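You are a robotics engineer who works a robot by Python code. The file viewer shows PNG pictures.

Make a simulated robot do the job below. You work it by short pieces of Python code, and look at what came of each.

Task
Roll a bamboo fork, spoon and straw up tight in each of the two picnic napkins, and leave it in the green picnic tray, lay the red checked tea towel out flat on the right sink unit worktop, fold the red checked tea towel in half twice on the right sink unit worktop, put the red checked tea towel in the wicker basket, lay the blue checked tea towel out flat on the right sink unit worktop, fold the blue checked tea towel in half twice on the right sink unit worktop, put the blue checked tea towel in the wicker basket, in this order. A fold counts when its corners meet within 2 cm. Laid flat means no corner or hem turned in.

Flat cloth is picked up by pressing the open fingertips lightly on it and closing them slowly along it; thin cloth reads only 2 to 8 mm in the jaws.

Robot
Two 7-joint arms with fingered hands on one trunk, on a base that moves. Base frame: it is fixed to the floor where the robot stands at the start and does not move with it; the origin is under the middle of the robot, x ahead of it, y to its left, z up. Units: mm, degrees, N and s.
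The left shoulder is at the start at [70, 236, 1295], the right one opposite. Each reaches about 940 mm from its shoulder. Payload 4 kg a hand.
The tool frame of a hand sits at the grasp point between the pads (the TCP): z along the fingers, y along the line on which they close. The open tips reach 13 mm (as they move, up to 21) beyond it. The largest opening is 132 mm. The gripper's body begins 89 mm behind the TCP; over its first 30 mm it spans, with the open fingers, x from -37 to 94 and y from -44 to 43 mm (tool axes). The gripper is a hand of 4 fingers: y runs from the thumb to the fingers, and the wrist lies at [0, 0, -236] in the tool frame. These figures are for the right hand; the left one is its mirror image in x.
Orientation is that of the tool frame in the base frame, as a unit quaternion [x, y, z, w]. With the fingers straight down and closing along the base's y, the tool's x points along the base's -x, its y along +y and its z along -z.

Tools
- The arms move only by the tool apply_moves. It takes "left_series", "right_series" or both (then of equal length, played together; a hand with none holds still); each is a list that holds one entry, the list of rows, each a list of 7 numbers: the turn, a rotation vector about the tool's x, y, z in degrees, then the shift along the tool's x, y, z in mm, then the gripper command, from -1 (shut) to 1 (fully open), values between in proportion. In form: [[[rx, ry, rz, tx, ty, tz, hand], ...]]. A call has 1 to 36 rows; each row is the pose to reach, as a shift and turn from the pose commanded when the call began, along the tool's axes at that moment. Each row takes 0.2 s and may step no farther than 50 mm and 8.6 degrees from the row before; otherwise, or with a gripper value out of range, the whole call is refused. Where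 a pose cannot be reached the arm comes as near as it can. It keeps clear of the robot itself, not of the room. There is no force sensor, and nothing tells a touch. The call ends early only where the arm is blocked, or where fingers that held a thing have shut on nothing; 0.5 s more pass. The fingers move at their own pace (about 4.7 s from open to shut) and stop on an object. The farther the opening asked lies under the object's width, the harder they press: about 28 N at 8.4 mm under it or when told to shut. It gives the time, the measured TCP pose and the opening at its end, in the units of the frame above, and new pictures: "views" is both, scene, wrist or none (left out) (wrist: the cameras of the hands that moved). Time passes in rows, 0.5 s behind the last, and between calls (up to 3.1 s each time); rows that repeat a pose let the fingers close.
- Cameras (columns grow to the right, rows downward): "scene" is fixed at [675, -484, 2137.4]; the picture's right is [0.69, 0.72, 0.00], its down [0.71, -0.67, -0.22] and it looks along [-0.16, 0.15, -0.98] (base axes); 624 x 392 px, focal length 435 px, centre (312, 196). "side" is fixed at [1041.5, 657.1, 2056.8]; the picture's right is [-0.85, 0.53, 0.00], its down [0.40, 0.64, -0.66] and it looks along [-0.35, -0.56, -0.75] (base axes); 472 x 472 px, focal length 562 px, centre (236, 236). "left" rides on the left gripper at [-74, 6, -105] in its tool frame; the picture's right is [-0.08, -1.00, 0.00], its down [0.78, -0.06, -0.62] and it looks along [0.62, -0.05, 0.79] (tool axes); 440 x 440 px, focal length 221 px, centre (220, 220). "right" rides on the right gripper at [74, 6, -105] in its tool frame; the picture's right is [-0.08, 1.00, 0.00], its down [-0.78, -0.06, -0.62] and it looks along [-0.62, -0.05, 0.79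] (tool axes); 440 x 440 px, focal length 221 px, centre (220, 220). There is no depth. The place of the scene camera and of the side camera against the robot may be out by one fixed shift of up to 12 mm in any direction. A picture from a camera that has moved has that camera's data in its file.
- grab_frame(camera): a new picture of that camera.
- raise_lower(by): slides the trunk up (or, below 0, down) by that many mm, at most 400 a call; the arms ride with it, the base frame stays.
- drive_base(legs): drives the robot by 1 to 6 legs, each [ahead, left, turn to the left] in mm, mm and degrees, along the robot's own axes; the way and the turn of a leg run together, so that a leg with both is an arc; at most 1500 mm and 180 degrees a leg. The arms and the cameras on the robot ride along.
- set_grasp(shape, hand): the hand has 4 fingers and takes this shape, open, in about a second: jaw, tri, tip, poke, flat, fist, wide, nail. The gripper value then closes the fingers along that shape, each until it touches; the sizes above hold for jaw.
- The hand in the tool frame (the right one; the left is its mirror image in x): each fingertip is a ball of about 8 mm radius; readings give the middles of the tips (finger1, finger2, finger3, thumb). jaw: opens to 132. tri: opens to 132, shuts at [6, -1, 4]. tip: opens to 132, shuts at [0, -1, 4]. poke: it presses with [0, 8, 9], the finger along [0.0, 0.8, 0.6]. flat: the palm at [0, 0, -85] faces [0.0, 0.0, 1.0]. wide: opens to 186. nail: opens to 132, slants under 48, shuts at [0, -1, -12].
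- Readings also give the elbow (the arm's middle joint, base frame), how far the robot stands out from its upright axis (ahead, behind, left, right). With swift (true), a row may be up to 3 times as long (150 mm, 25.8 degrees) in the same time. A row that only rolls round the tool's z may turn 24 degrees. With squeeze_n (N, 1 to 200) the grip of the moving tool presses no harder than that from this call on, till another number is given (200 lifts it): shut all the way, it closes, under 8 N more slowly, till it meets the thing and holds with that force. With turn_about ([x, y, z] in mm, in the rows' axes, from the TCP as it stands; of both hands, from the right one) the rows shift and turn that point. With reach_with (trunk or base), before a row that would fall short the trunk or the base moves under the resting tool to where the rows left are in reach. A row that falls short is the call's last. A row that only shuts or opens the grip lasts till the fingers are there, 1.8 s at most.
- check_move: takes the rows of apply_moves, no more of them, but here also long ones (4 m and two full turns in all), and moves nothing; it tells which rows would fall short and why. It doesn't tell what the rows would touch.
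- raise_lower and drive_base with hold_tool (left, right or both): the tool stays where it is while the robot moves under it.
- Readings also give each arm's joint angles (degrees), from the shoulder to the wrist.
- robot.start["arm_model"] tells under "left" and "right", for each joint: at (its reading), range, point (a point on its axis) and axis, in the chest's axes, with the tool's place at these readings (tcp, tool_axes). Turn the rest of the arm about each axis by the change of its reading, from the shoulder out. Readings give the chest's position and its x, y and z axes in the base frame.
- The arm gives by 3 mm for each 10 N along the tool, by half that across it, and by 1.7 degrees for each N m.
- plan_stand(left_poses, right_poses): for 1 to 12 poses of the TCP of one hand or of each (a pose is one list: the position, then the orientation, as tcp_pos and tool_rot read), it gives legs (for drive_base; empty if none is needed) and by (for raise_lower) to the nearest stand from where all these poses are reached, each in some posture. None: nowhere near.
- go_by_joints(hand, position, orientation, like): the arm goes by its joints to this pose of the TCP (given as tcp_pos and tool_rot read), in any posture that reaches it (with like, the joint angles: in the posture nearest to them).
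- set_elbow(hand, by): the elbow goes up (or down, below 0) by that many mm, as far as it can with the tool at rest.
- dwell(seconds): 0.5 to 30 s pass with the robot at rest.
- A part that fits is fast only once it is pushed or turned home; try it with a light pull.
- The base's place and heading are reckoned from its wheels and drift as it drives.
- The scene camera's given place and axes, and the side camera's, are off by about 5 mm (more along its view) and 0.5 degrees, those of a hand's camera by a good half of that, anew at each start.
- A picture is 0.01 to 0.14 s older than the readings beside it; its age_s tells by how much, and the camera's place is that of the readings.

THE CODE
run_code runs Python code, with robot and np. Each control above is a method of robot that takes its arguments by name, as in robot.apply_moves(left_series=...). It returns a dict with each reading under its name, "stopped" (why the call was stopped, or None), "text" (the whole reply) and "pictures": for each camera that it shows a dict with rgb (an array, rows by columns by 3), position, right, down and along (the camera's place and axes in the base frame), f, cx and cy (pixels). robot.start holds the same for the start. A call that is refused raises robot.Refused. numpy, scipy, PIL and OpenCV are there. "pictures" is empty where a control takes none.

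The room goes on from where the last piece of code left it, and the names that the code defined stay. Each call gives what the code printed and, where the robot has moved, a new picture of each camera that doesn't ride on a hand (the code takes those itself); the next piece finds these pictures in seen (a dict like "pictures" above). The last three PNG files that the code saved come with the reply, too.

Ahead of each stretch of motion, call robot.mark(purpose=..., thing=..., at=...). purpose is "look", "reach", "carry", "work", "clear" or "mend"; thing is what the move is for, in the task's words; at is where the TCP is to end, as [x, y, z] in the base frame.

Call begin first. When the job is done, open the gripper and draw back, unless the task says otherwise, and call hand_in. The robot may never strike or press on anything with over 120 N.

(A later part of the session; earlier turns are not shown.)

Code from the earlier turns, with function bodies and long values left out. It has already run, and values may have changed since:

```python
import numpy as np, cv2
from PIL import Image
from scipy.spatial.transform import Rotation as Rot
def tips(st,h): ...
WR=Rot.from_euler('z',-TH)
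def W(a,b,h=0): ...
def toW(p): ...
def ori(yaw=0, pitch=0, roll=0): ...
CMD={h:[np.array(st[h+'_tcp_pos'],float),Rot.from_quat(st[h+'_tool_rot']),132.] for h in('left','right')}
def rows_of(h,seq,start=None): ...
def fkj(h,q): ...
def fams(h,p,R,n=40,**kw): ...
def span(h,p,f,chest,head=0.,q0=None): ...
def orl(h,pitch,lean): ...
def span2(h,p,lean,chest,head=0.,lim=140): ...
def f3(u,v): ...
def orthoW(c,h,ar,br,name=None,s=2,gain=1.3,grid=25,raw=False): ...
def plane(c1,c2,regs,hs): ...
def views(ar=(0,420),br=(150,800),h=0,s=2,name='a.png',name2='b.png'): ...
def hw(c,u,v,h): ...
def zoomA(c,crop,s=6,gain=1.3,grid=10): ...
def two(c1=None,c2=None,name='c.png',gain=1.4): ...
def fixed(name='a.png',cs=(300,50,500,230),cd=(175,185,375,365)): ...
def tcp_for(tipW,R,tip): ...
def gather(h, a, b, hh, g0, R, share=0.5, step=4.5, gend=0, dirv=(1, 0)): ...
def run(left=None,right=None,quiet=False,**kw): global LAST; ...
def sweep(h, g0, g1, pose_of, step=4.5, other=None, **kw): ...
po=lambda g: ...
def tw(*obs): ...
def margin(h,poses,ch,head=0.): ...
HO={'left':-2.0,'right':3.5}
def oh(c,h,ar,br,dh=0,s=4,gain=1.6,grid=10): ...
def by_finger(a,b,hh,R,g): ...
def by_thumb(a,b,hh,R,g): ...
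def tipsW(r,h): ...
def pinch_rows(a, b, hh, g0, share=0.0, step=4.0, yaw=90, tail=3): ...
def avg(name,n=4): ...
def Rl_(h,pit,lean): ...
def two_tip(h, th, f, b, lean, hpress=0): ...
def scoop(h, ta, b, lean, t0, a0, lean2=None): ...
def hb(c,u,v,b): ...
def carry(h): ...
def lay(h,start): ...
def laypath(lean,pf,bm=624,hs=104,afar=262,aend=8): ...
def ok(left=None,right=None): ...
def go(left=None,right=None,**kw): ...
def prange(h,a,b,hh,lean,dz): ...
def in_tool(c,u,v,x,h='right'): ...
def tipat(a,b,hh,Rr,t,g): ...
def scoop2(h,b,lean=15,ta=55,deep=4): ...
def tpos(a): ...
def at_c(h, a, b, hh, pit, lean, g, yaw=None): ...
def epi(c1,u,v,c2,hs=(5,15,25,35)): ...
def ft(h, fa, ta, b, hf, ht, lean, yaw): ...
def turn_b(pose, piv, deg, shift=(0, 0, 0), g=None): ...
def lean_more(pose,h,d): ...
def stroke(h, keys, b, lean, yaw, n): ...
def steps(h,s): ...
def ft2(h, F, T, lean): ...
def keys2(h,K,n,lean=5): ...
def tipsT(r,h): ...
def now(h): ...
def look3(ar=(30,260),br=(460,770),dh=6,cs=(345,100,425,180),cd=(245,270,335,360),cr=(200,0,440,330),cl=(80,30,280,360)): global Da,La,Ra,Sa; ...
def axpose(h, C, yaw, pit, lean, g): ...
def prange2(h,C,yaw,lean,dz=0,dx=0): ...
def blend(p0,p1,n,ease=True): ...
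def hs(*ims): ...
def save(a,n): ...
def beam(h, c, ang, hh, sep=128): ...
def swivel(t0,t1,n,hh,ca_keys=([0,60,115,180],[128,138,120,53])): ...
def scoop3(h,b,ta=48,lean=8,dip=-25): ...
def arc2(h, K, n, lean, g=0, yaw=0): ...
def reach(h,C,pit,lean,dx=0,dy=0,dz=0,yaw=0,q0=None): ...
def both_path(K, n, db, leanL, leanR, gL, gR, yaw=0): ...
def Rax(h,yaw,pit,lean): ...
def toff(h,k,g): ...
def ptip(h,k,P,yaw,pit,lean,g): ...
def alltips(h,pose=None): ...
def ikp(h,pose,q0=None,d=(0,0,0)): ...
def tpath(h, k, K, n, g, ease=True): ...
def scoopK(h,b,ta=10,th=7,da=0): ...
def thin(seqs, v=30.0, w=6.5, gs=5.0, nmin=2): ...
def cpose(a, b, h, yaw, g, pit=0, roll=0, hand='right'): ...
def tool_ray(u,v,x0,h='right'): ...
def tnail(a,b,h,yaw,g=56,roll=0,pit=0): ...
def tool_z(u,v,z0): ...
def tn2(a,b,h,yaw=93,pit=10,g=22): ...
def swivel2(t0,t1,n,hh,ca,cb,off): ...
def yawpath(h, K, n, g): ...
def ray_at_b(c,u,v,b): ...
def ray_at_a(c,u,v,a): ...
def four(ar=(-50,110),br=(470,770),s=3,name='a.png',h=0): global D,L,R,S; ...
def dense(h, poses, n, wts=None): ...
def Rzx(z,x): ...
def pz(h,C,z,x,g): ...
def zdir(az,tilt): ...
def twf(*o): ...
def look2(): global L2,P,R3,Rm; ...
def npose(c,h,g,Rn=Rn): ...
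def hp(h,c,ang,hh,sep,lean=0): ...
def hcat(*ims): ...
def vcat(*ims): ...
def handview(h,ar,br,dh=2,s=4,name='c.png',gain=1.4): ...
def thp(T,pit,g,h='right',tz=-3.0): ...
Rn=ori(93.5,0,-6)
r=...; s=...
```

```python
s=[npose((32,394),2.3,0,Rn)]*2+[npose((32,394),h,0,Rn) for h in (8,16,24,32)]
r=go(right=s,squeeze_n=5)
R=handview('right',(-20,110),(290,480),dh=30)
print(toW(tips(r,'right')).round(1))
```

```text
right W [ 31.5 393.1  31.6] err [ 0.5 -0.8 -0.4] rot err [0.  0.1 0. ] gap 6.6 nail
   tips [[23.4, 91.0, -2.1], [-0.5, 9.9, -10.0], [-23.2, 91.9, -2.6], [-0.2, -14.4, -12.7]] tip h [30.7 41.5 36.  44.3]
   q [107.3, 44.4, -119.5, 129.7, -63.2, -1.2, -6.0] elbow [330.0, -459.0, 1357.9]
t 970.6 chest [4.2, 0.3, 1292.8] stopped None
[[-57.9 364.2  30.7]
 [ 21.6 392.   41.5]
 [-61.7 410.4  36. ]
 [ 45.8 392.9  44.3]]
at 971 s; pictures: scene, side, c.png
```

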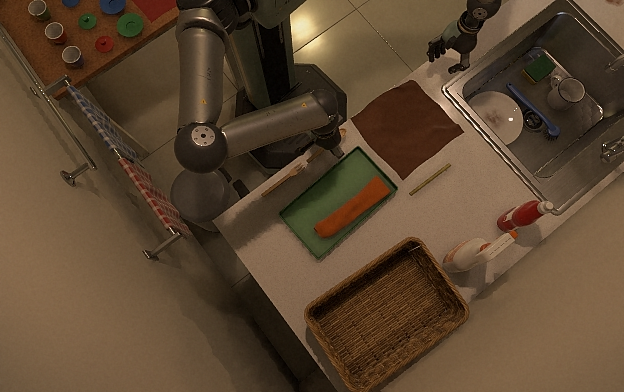

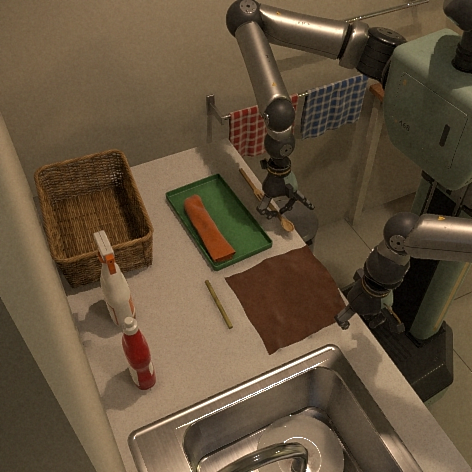

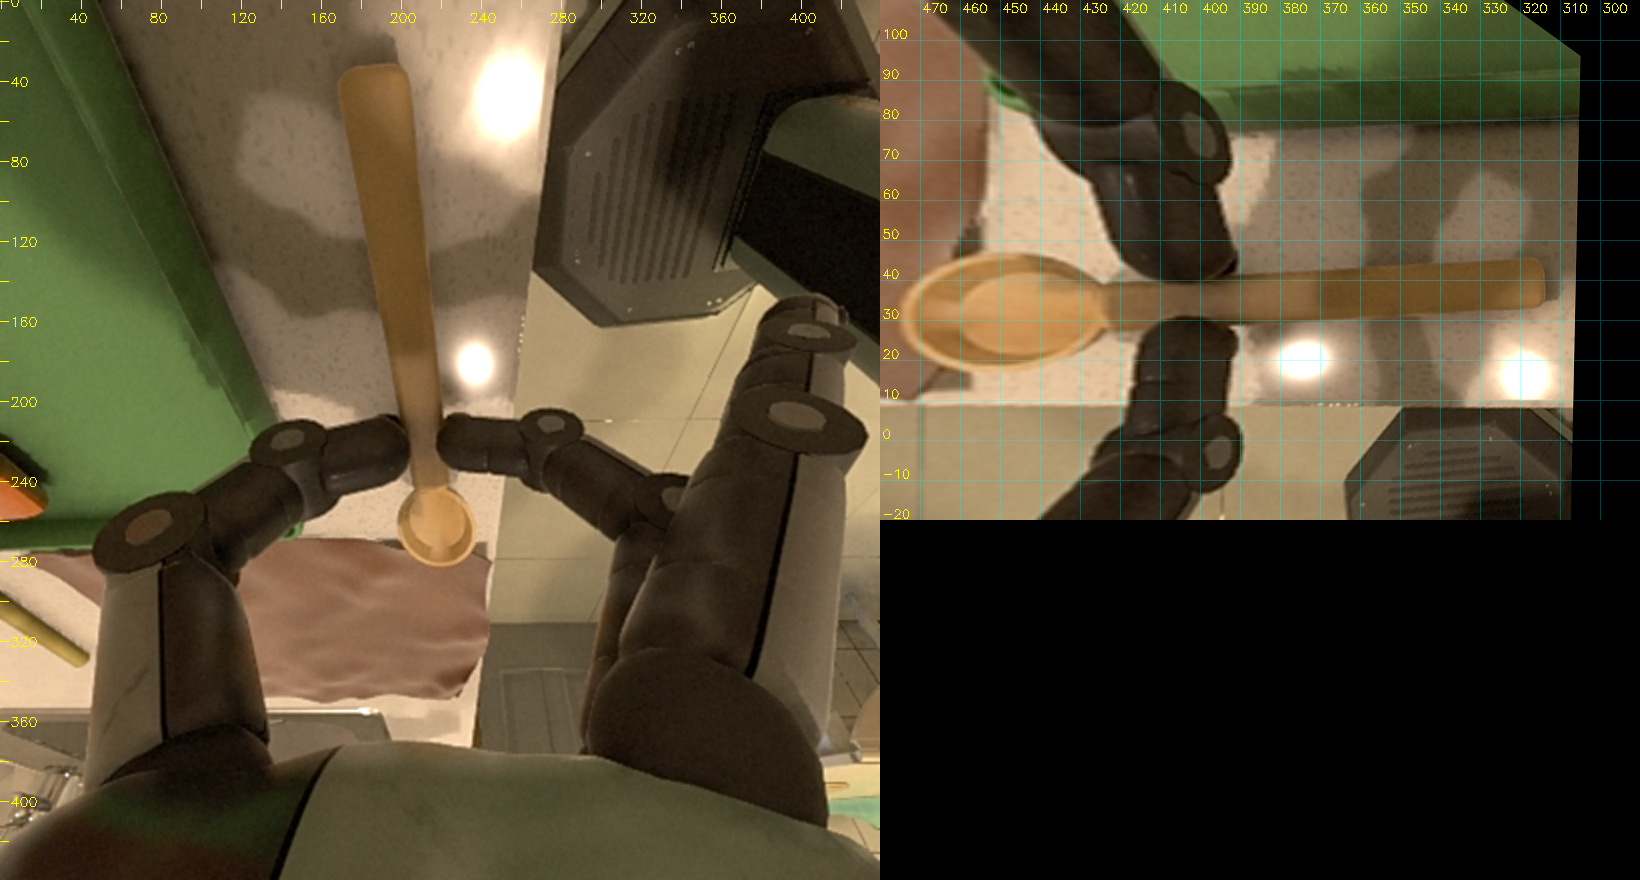

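```python
Rp=ori(90.7,9,-6)
pp=npose((82,626),5.0,0,Rp)
print([toW(pp[0]+pp[1].apply(x)).round(1) for x in r['right_fingertips']])
robot.mark(purpose='carry',thing='bamboo spoon',at=W(82,626,5).tolist())
s=dense('right',[npose((36,480),44,0,ori(92.5,3,-6)),npose((70,600),38,0,ori(91,8,-6)),npose((82,626),16,0,Rp)],200)
t=thin({'right':s},v=26); t['right']+=[npose((82,626),9,0,Rp),pp]
sl=dense('left',[axpose('left',(55,830,95),0,0,8,40)],len(t['right']))
r=go(right=t['right'],left=sl)
R=handview('right',(-20,130),(530,730),dh=3)
```

```text
[array([ -8.7, 601.4,  18.9]), array([ 72.8, 625.3,  16.6]), array([ -9.3, 647.7,  24.4]), array([ 97.2, 625. ,  15.4])]
left W [ 53.6 829.7  97.4] err [-0.4 -0.9 -0.1] rot err [-0.  -0.1  0. ] gap 41.4 jaw
   tips [[-23.2, 28.6, 4.7], [0.7, 28.8, 5.3], [22.9, 27.7, 5.4], [0.8, -30.0, 2.0]] tip h [89.6 92.3 95.2 95.5]
   q [119.4, 54.1, -123.6, 117.3, -67.6, 15.1, -34.6] elbow [273.9, 500.9, 1389.0]
right W [ 81.  626.5   6. ] err [0.  0.5 0.8] rot err [ 0.1 -0.1  0.2] gap 6.2 nail
   tips [[23.4, 91.0, -2.1], [-0.5, 9.9, -10.0], [-23.2, 91.9, -2.6], [-0.2, -14.4, -12.7]] tip h [19.5 17.4 25.1 16.3]
   q [97.5, 4.7, -112.9, 88.1, -61.6, 16.9, 0.5] elbow [417.0, -235.0, 1327.0]
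t 974.1 chest [4.3, 1.8, 1293.5] stopped None
at 974 s; pictures: scene, side, c.png
```

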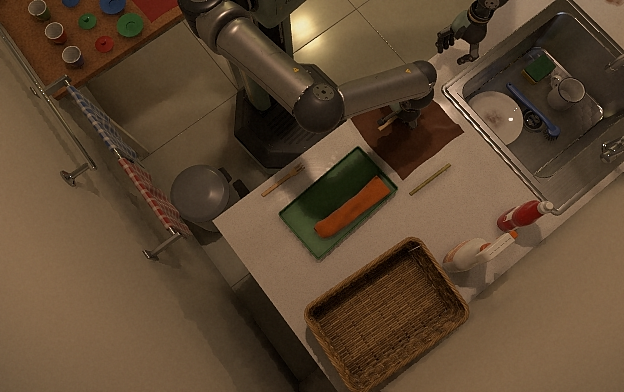

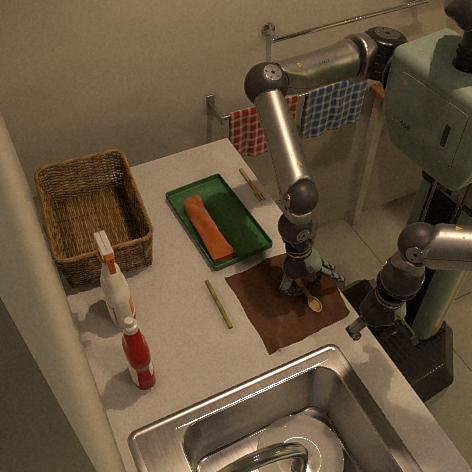

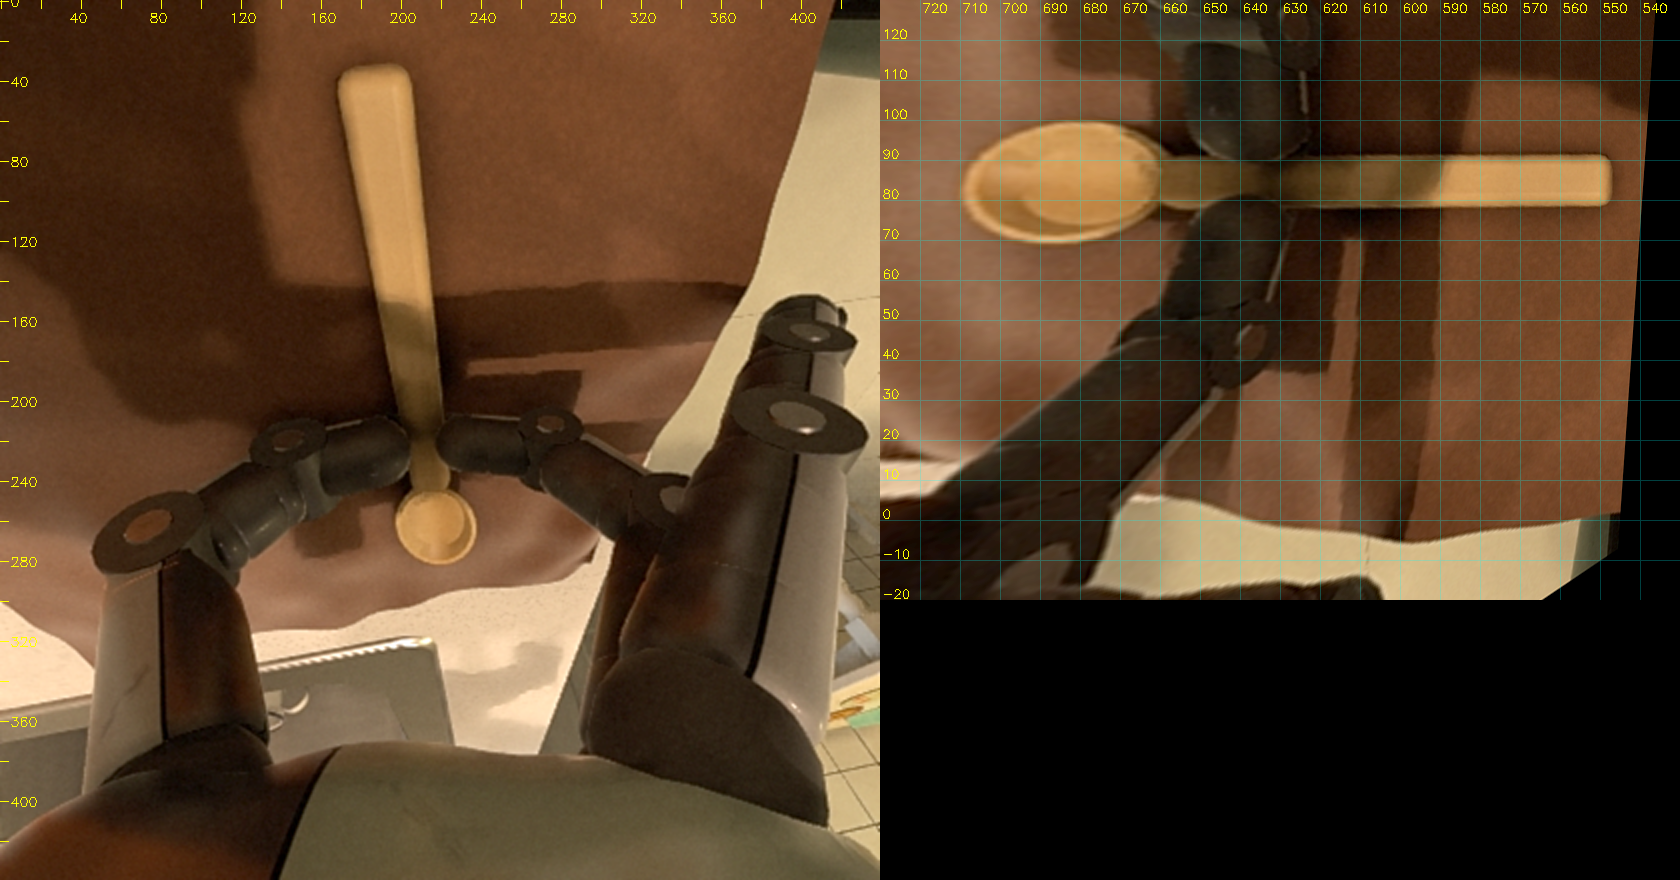

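```python
robot.mark(purpose='reach',thing='bamboo fork',at=W(32,236,2.3).tolist())
Rn=ori(90,0,-6)
s=[npose((82,626),5,20,Rp),npose((82,626),11,20,Rp),npose((82,625),22,20,Rp)]
CM=list(CMD['right']); CMD['right']=list(s[-1])
t=thin({'right':dense('right',[npose((62,560),48,20,ori(90,5,-6)),npose((34,330),46,20,Rn),npose((32,236),22,20,Rn)],200)},v=40)
CMD['right']=CM
r=go(right=s+t['right'])
R=handview('right',(-20,110),(140,330))
```

```text
right W [ 31.4 235.2  21. ] err [ 0.4 -0.8 -1. ] rot err [ 0.  -0.   0.1] gap 19.8 nail
   tips [[22.6, 99.5, -9.7], [-0.1, 18.3, -11.2], [-22.6, 99.1, -9.5], [-0.4, -19.6, -12.8]] tip h [28.2 32.1 32.8 33.8]
   q [111.7, 72.7, -126.6, 127.5, -68.4, -1.4, -32.4] elbow [194.9, -560.1, 1326.0]
t 978.5 chest [3.9, -0.5, 1296.6] stopped None
at 979 s; pictures: scene, side, c.png
```

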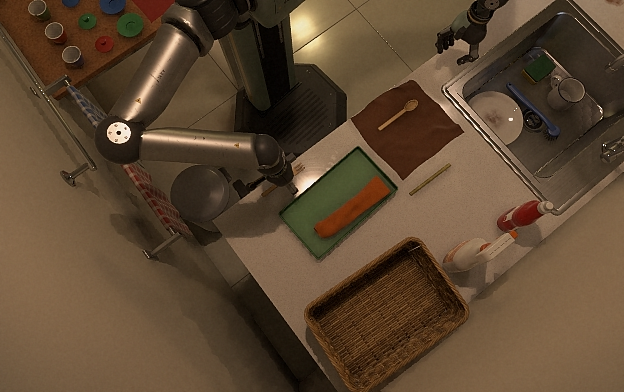

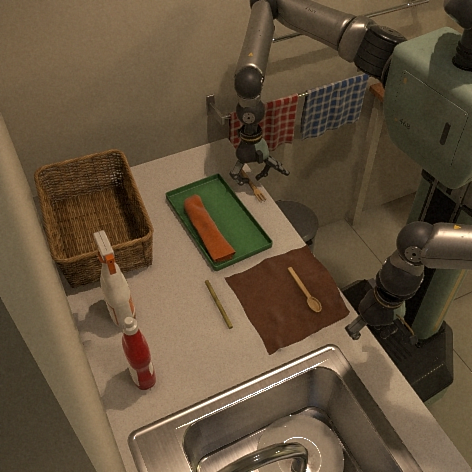

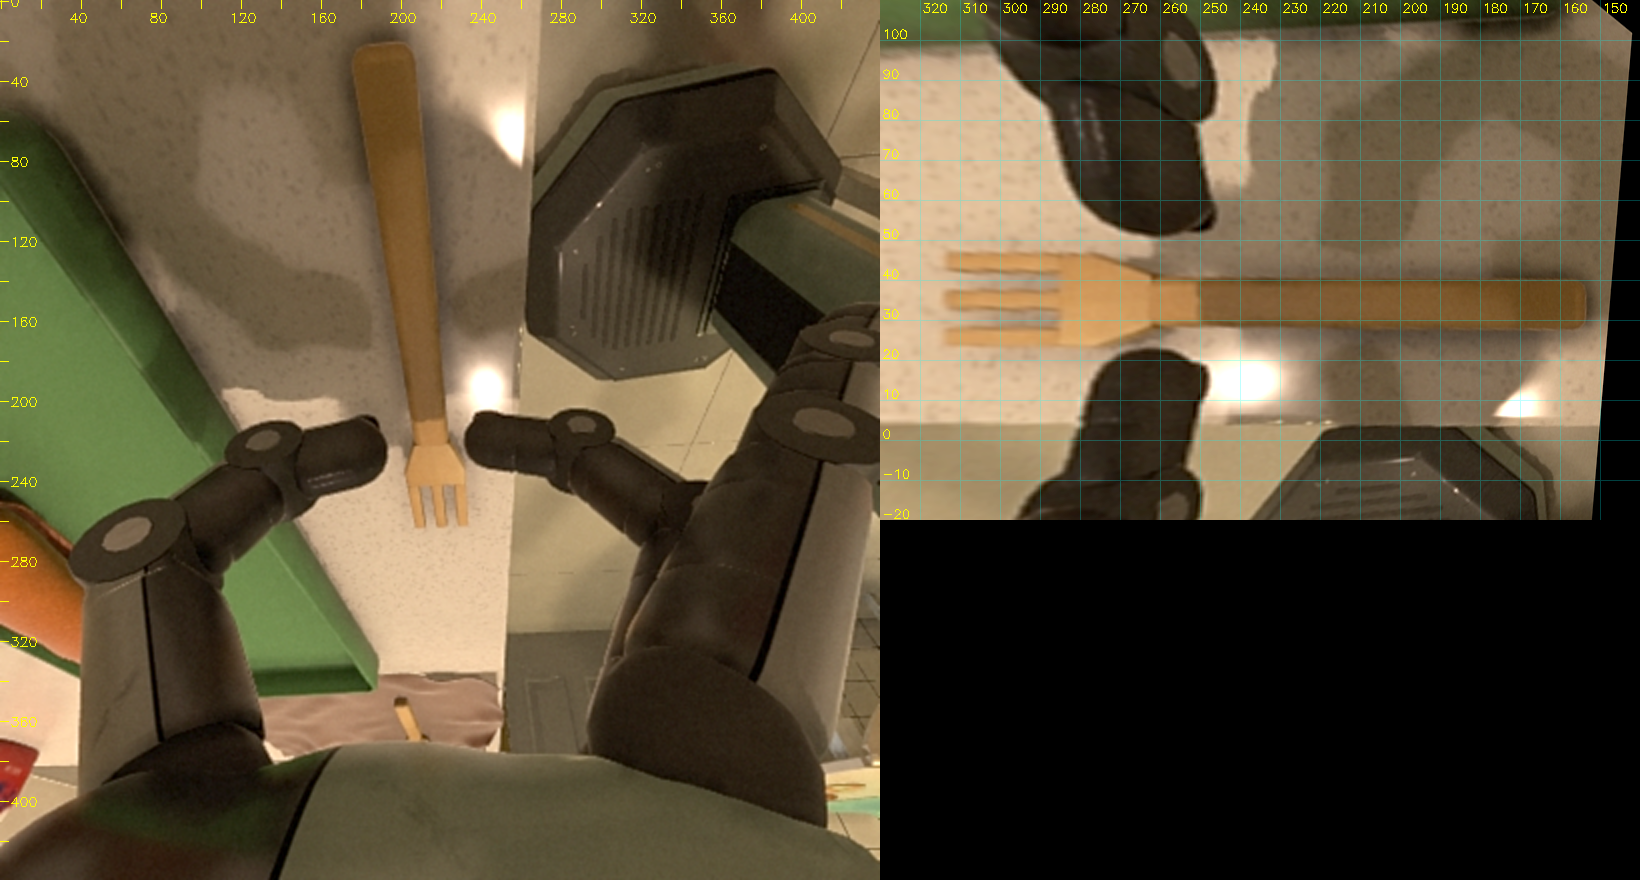

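```python
s=[npose((32.3,236),h,20,Rn) for h in (12,5,2.3)]+[npose((32.3,236),2.3,0,Rn)]*2+[npose((32.3,236),h,0,Rn) for h in (8,16,24,32)]
r=go(right=s,squeeze_n=5)
R=handview('right',(-20,110),(140,330),dh=30)
print(toW(tips(r,'right')).round(1))
```

```text
right W [ 32.  234.4  31.3] err [ 0.7 -1.6 -0.7] rot err [ 0.2 -0.   0.1] gap 4.6 nail
   tips [[23.1, 87.3, 0.2], [-0.2, 10.1, -11.0], [-22.6, 82.9, 1.1], [0.2, -13.6, -11.9]] tip h [28.4 42.2 32.3 43.2]
   q [111.7, 73.6, -123.7, 128.2, -71.0, -0.2, -31.8] elbow [190.9, -561.0, 1323.9]
t 981.8 chest [3.7, -0.6, 1294.3] stopped None
[[-55.4 211.6  28.4]
 [ 21.8 233.4  42.2]
 [-50.9 257.1  32.3]
 [ 45.5 232.9  43.2]]
at 982 s; pictures: scene, side, c.png
```

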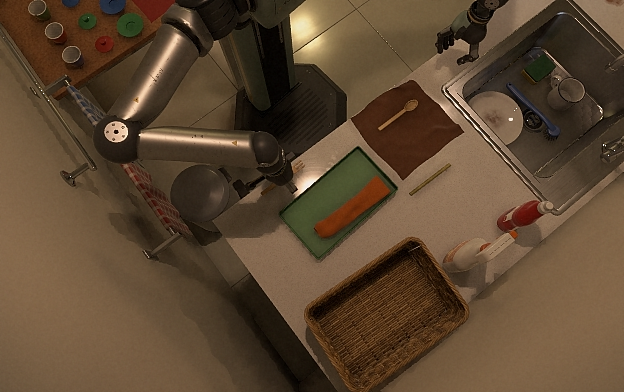

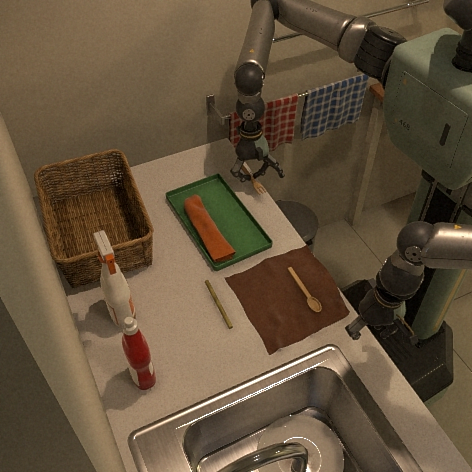

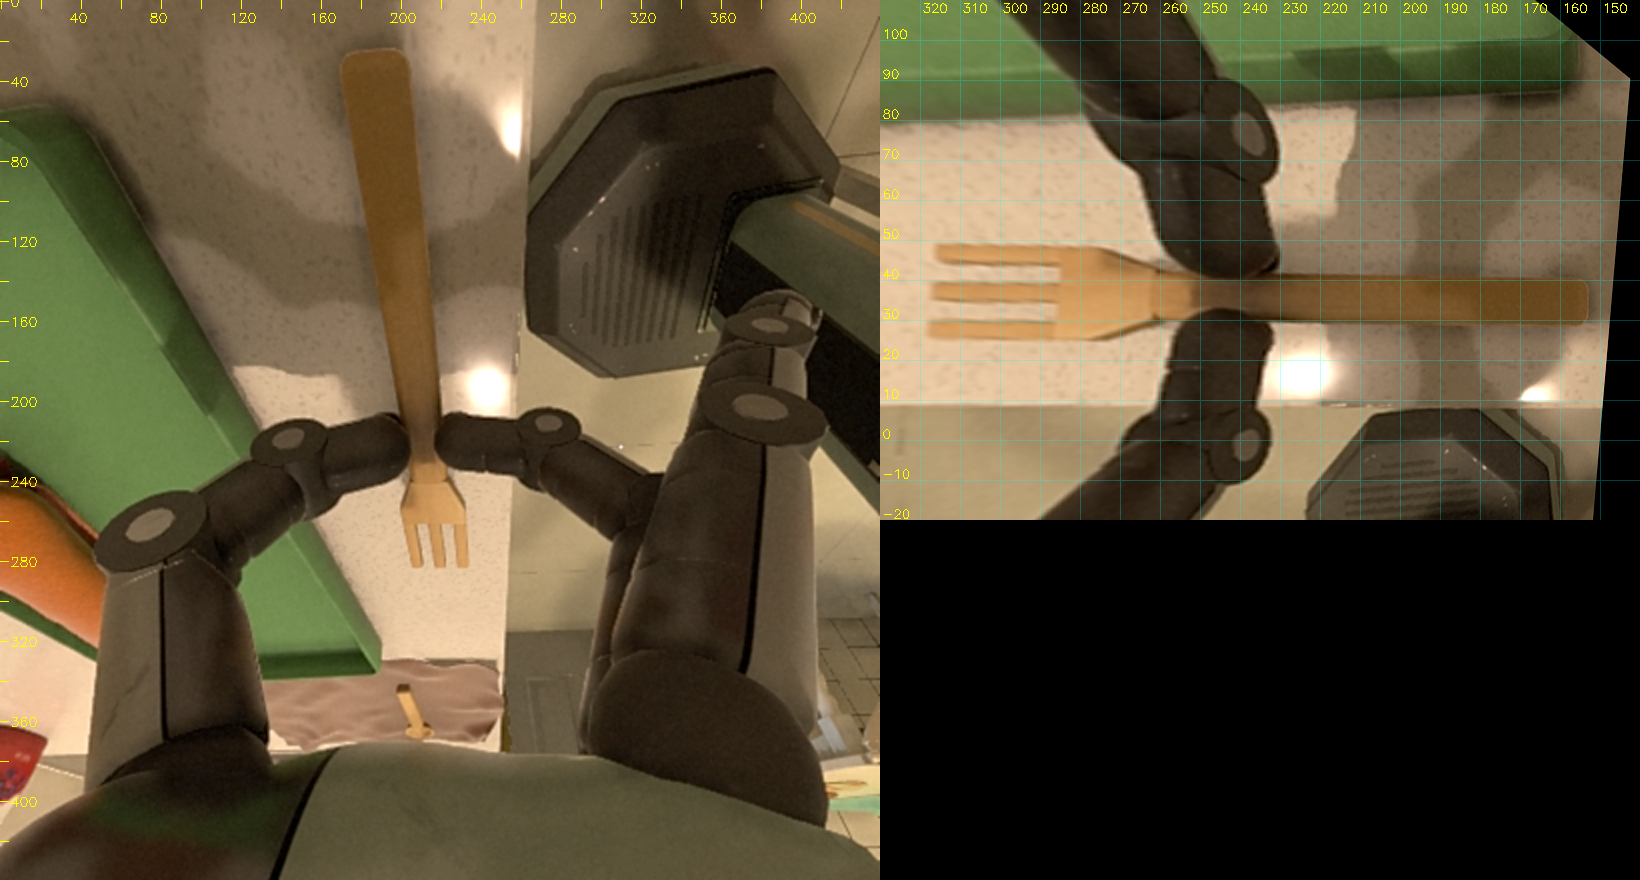

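```python
robot.mark(purpose='carry',thing='bamboo fork',at=W(82,627,12).tolist())
Rp=ori(90.7,7,-6)
s=dense('right',[npose((36,400),46,0,ori(90,2,-6)),npose((66,585),44,0,ori(90.5,6,-6)),npose((82,627),24,0,Rp)],200)
t=thin({'right':s},v=30); t['right']+=[npose((82,627),16,0,Rp),npose((82,627),12.5,0,Rp)]
r=go(**t)
R=handview('right',(-20,130),(530,730),dh=8)
```

```text
right W [ 81.4 627.6  14.7] err [0.4 0.6 2.1] rot err [ 0.3 -0.3 -0.2] gap 5.9 nail
   tips [[23.1, 87.3, 0.2], [0.4, 12.0, -10.1], [-23.1, 82.4, 2.3], [-0.6, -13.0, -13.4]] tip h [22.  26.  24.5 26.5]
   q [97.3, 5.6, -110.5, 90.3, -63.6, 13.5, 1.0] elbow [417.0, -239.9, 1327.1]
t 985.5 chest [4.2, 1.7, 1293.4] stopped None
at 986 s; pictures: scene, side, c.png
```

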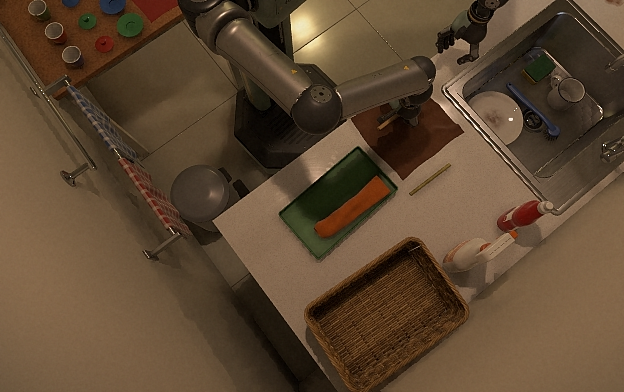

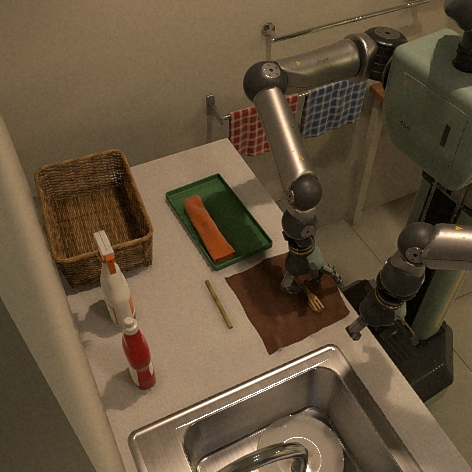

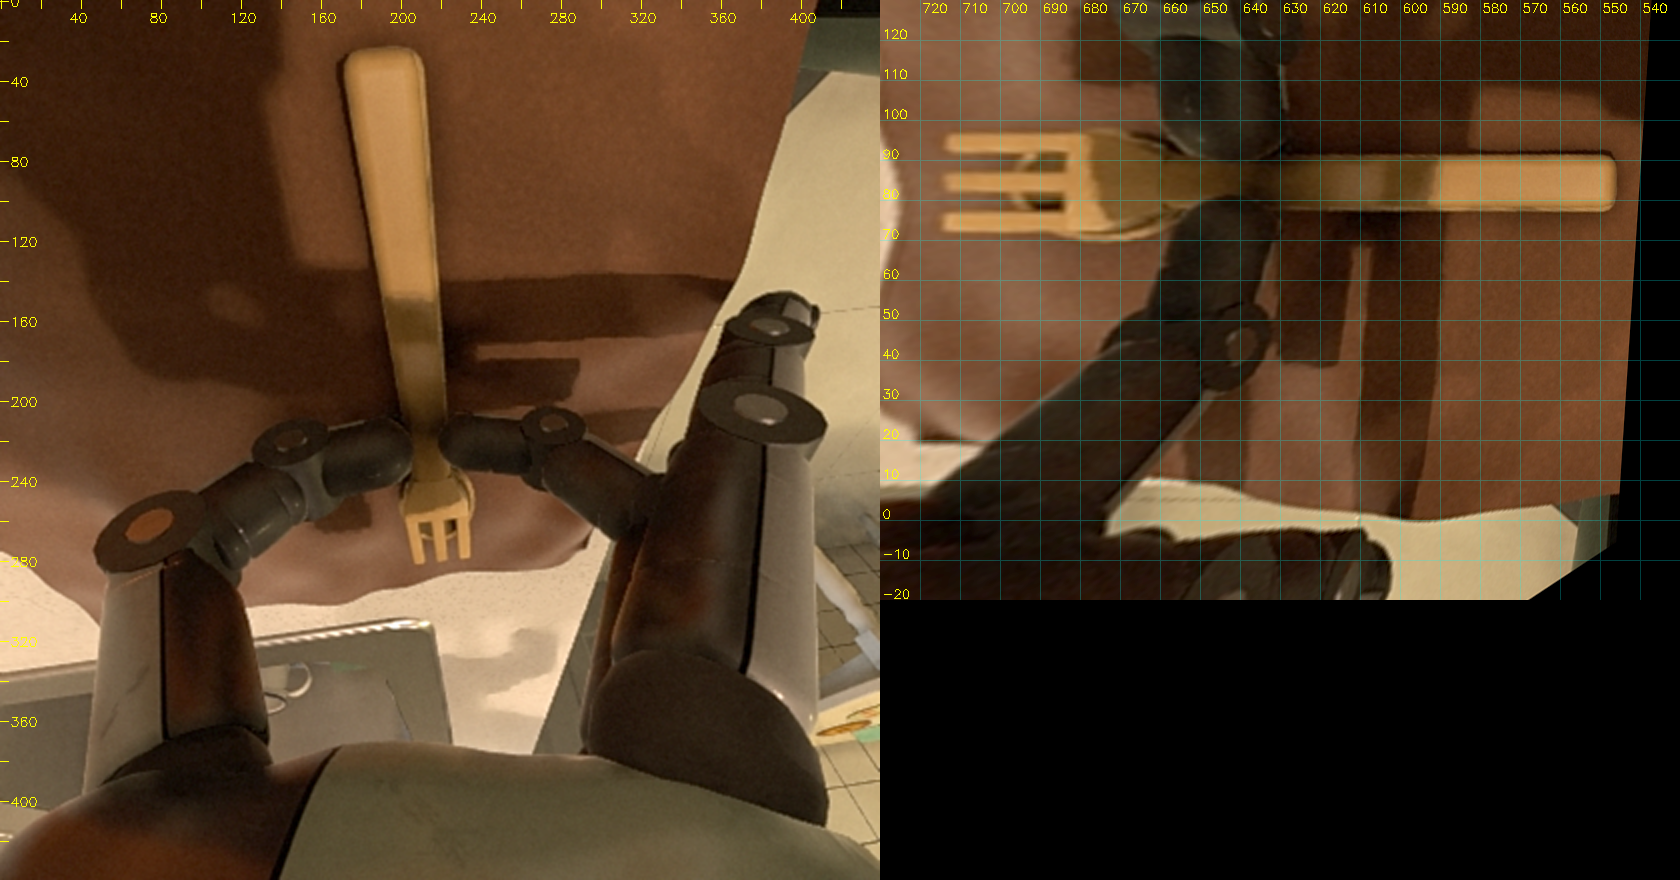

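```python
for pit in (8,5,3,0):
    print(pit,ikp('right',npose((292,573),4,20,ori(89,pit,0))),ikp('right',npose((285,573),25,20,ori(89,pit,0))))
print(robot.check_move(right_series=[rows_of('right',[npose((200,590),50,20,ori(89,5,0)),npose((292,573),25,20,ori(89,5,0)),npose((292,573),4,20,ori(89,5,0))])])['text'][:600])
```

```text
8 (33.4, 0, array([  95.,  -14., -147.,   36.,  -50.,   57.,  -17.])) (23.4, 0, array([  98.,  -14., -147.,   37.,  -52.,   58.,  -18.]))
5 (16.2, 0, array([  95.,  -14., -147.,   35.,  -52.,   54.,  -19.])) (2.4, 0, array([  95.,  -16., -147.,   30.,  -59.,   55.,  -25.]))
3 (1.8, 0, array([  90.,  -18., -147.,   24.,  -60.,   53.,  -28.])) (0.0, 5, array([  95.,  -15., -142.,   31.,  -62.,   49.,  -28.]))
0 (0.0, 9, array([  91.,  -14., -136.,   29.,  -64.,   40.,  -31.])) (0.0, 12, array([  94.,  -11., -128.,   33.,  -70.,   34.,  -34.]))
right hand would fall short: row 2, 3 (row 2: joint 3 at its end (1 is at the shoulder); short by 12.0 mm and 0.0 degrees; another posture of the arm reaches the last pose; with reach_with the robot looks for a place from which the rows are in reach)
right fingertips at the last pose, as now bent (base frame): [[589.0, -32.0, 922.0], [668.0, -18.0, 925.0], [599.0, 13.0, 919.0], [692.0, -21.0, 926.0]]
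at 986 s; pictures: scene, side
```

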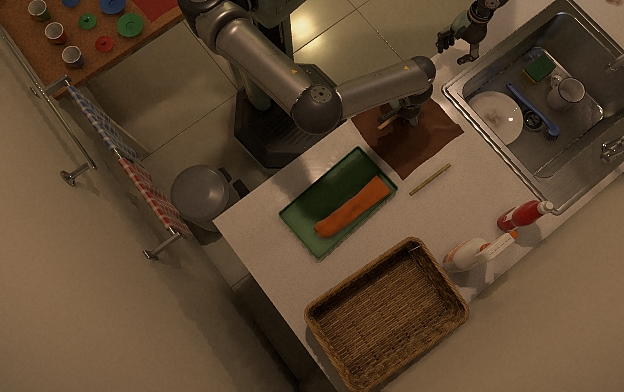

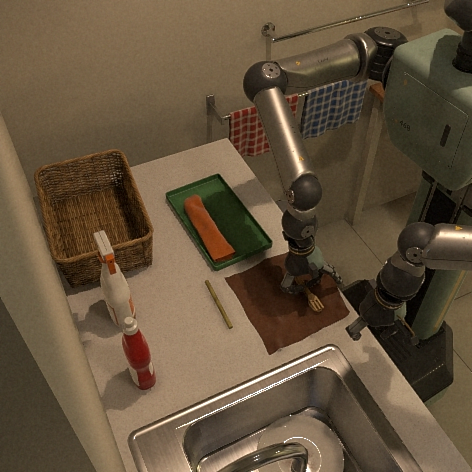

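```python
robot.mark(purpose='reach',thing='bamboo straw',at=W(289,572,5).tolist())
Rs=ori(89,1,-3)
s=[npose((82,627),13.5,20,Rp),npose((82,627),20,20,Rp),npose((84,626),32,20,Rp)]
CM=list(CMD['right']); CMD['right']=list(s[-1])
t=thin({'right':dense('right',[npose((130,612),52,22,ori(90,5,-5)),npose((250,578),46,24,Rs),npose((289,572),24,24,Rs)],200)},v=30)
CMD['right']=CM
r=go(right=s+t['right'])
R=handview('right',(230,340),(480,680),dh=5.5)
S,D=fixed(cs=(350,60,490,200),cd=(220,230,360,370))
```

```text
right W [287.7 571.9  24.1] err [-0.4 -0.1  0.1] rot err [-0.2 -0.1 -0. ] gap 22.2 nail
   tips [[22.7, 95.0, -6.7], [-0.1, 18.8, -10.3], [-22.5, 98.9, -9.6], [-0.1, -21.1, -12.6]] tip h [31.6 34.8 37.  36.2]
   q [96.0, -7.9, -128.1, 39.4, -65.0, 35.8, -29.8] elbow [410.8, -163.1, 1309.9]
t 988.9 chest [5.1, 1.5, 1293.4] stopped None
at 989 s; pictures: scene, side, c.png, a.png
```

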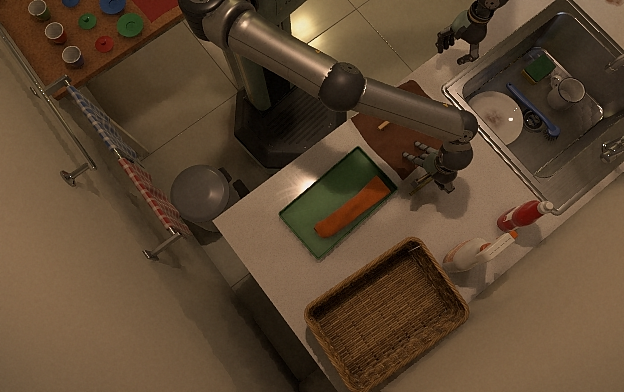

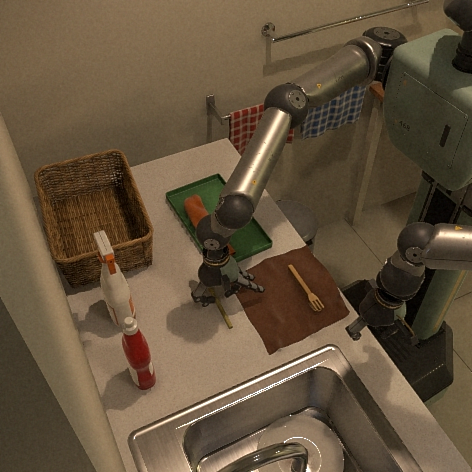

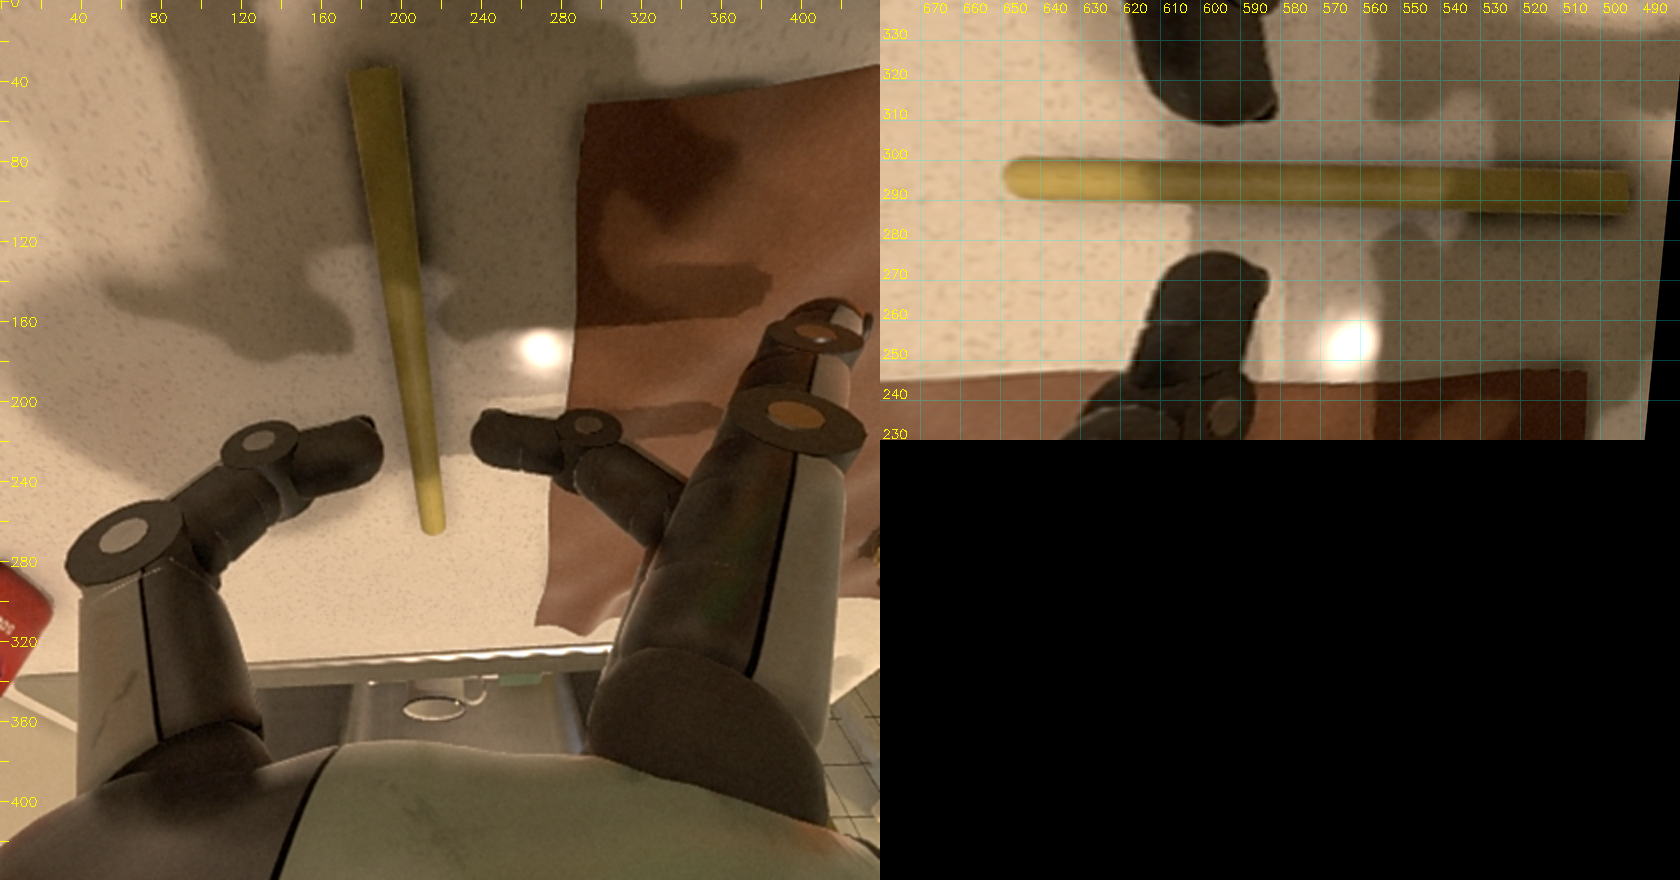

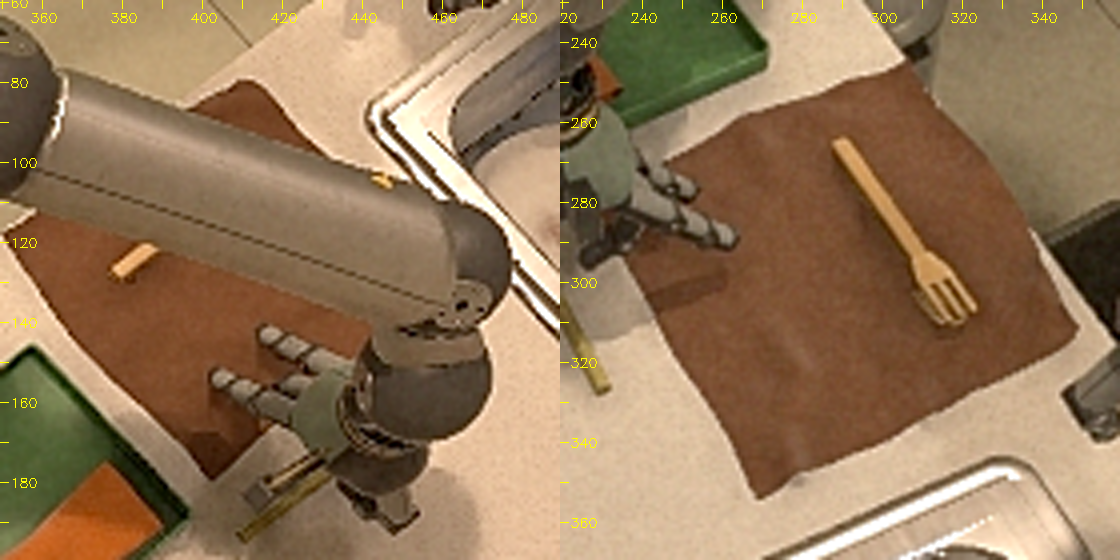

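```python
Rs=ori(88.5,2,-2)
c=(291,571)
s=[npose(c,h,22,Rs) for h in (14,7,4.3)]+[npose(c,4.3,0,Rs)]*2+[npose((c[0]-d,c[1]),h,0,Rs) for h,d in ((10,0),(18,2),(26,6),(34,14))]
r=go(right=s,squeeze_n=5)
R=handview('right',(190,340),(480,680),dh=35)
print(toW(tips(r,'right')).round(1))
```

```text
STOPPED/SHORT: stopped in row 9 (right hand): the held thing left the tool; the commanded pose is now the measured one | stopped in row 9 (right hand): the held thing left the tool; the commanded pose is now the measured one
right W [276.  570.3  34.2] err [0. 0. 0.] rot err [0. 0. 0.] gap 0.0 nail
   tips [[23.0, 85.3, 1.3], [-0.6, 4.2, -12.0], [-22.3, 83.3, 1.0], [0.4, -10.7, -12.8]] tip h [35.  46.3 36.7 46.6]
   q [97.6, -6.8, -126.0, 43.1, -67.5, 34.0, -28.6] elbow [410.9, -168.9, 1321.0]
t 992.5 chest [4.9, 1.4, 1293.4] stopped stopped in row 9 (right hand): the held thing left the tool; the commanded pose is now the measured one
[[190.2 549.5  35. ]
 [272.3 570.6  46.3]
 [193.4 594.7  36.7]
 [287.1 569.2  46.6]]
at 993 s; pictures: scene, side, c.png
```

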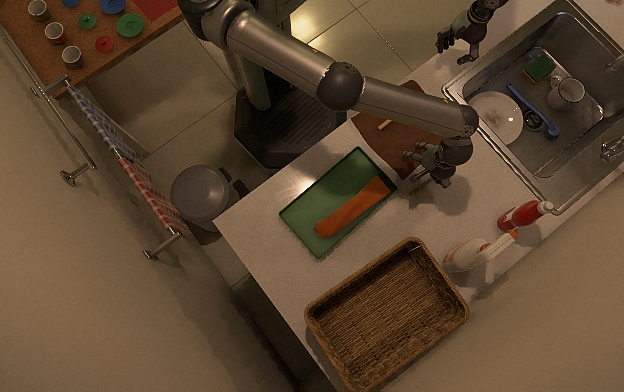

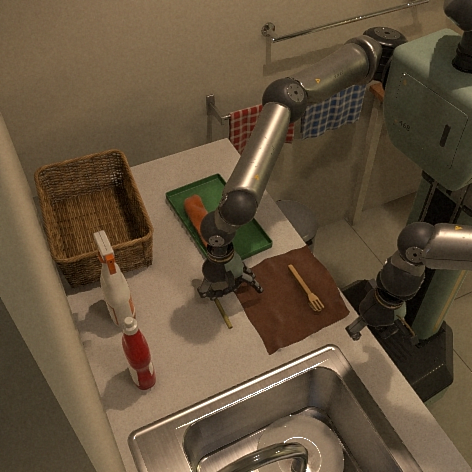

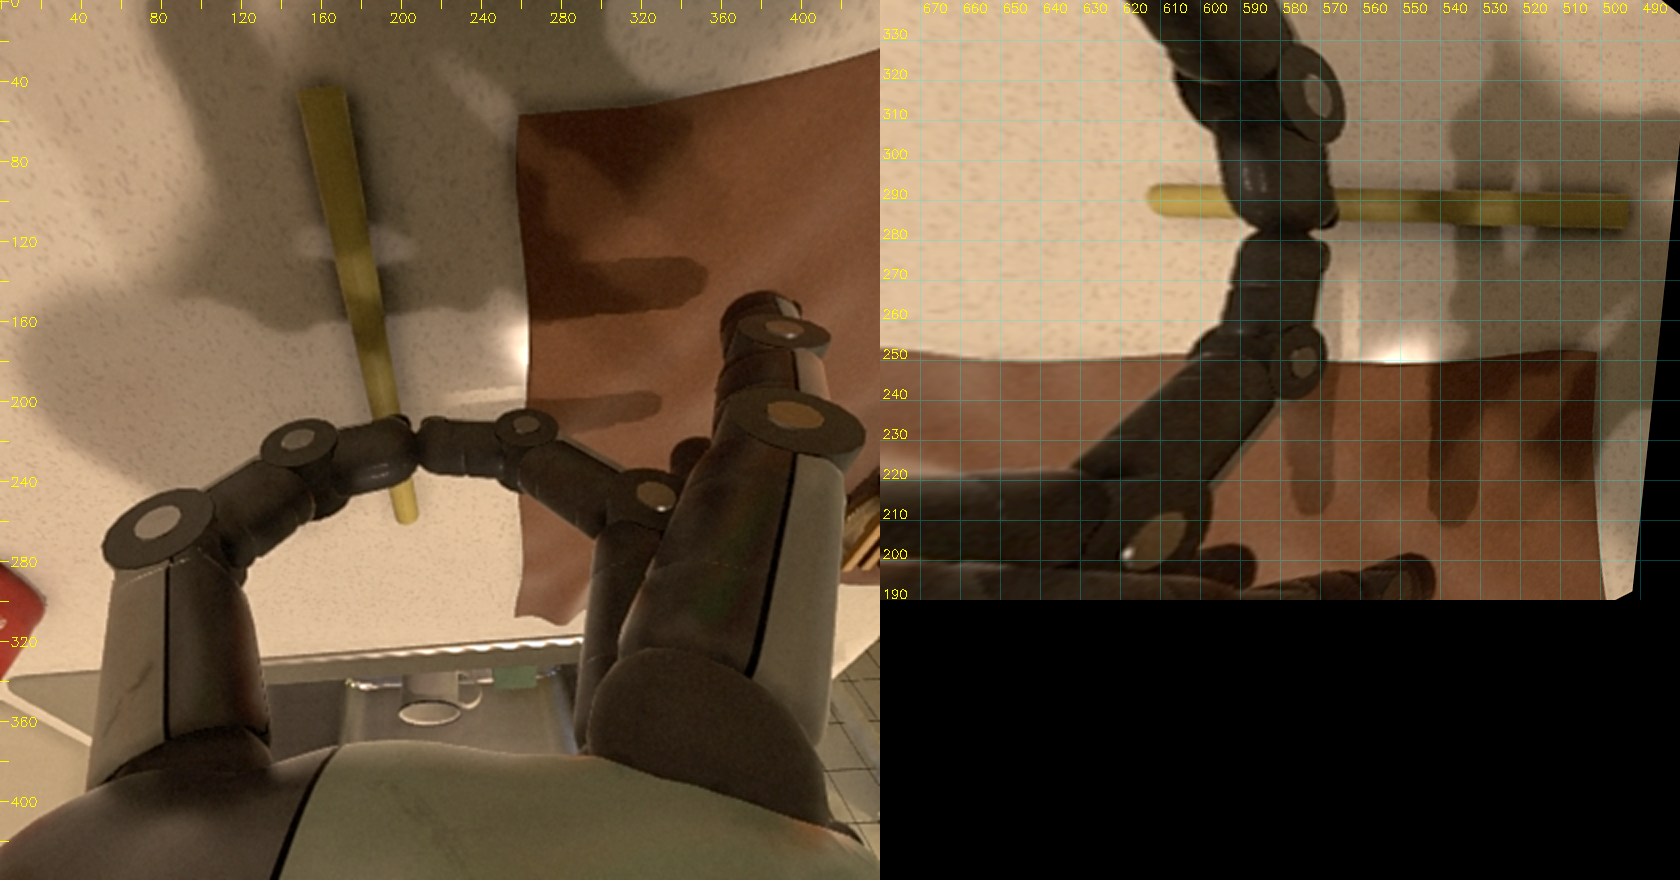

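```python
robot.mark(purpose='mend',thing='bamboo straw',at=W(291,571,2).tolist())
Rs=ori(88.5,2.5,-2); c=(290.5,571)
s=[npose((281,571),33,22,Rs),npose((281,571),33,22,Rs),npose((288,571),24,22,Rs)]+[npose(c,h,22,Rs) for h in (14,6,1.8)]
r=go(right=s,squeeze_n=5)
R=handview('right',(230,340),(480,680),dh=5.5)
print(toW(tips(r,'right')).round(1))
```

```text
right W [289.7 571.4   3. ] err [0.2 0.4 1.2] rot err [ 0.1 -0.1 -0.1] gap 20.2 nail
   tips [[23.1, 102.9, -12.1], [-0.1, 18.7, -9.9], [-23.5, 102.6, -12.1], [-0.1, -20.5, -12.7]] tip h [18.7 13.7 20.4 14.8]
   q [92.3, -12.8, -135.3, 30.3, -63.8, 42.7, -30.8] elbow [405.0, -137.0, 1284.8]
t 994.9 chest [5.2, 2.0, 1293.4] stopped None
[[186.8 550.4  18.7]
 [271.5 571.6  13.7]
 [188.4 597.   20.4]
 [310.7 570.5  14.8]]
at 995 s; pictures: scene, side, c.png
```

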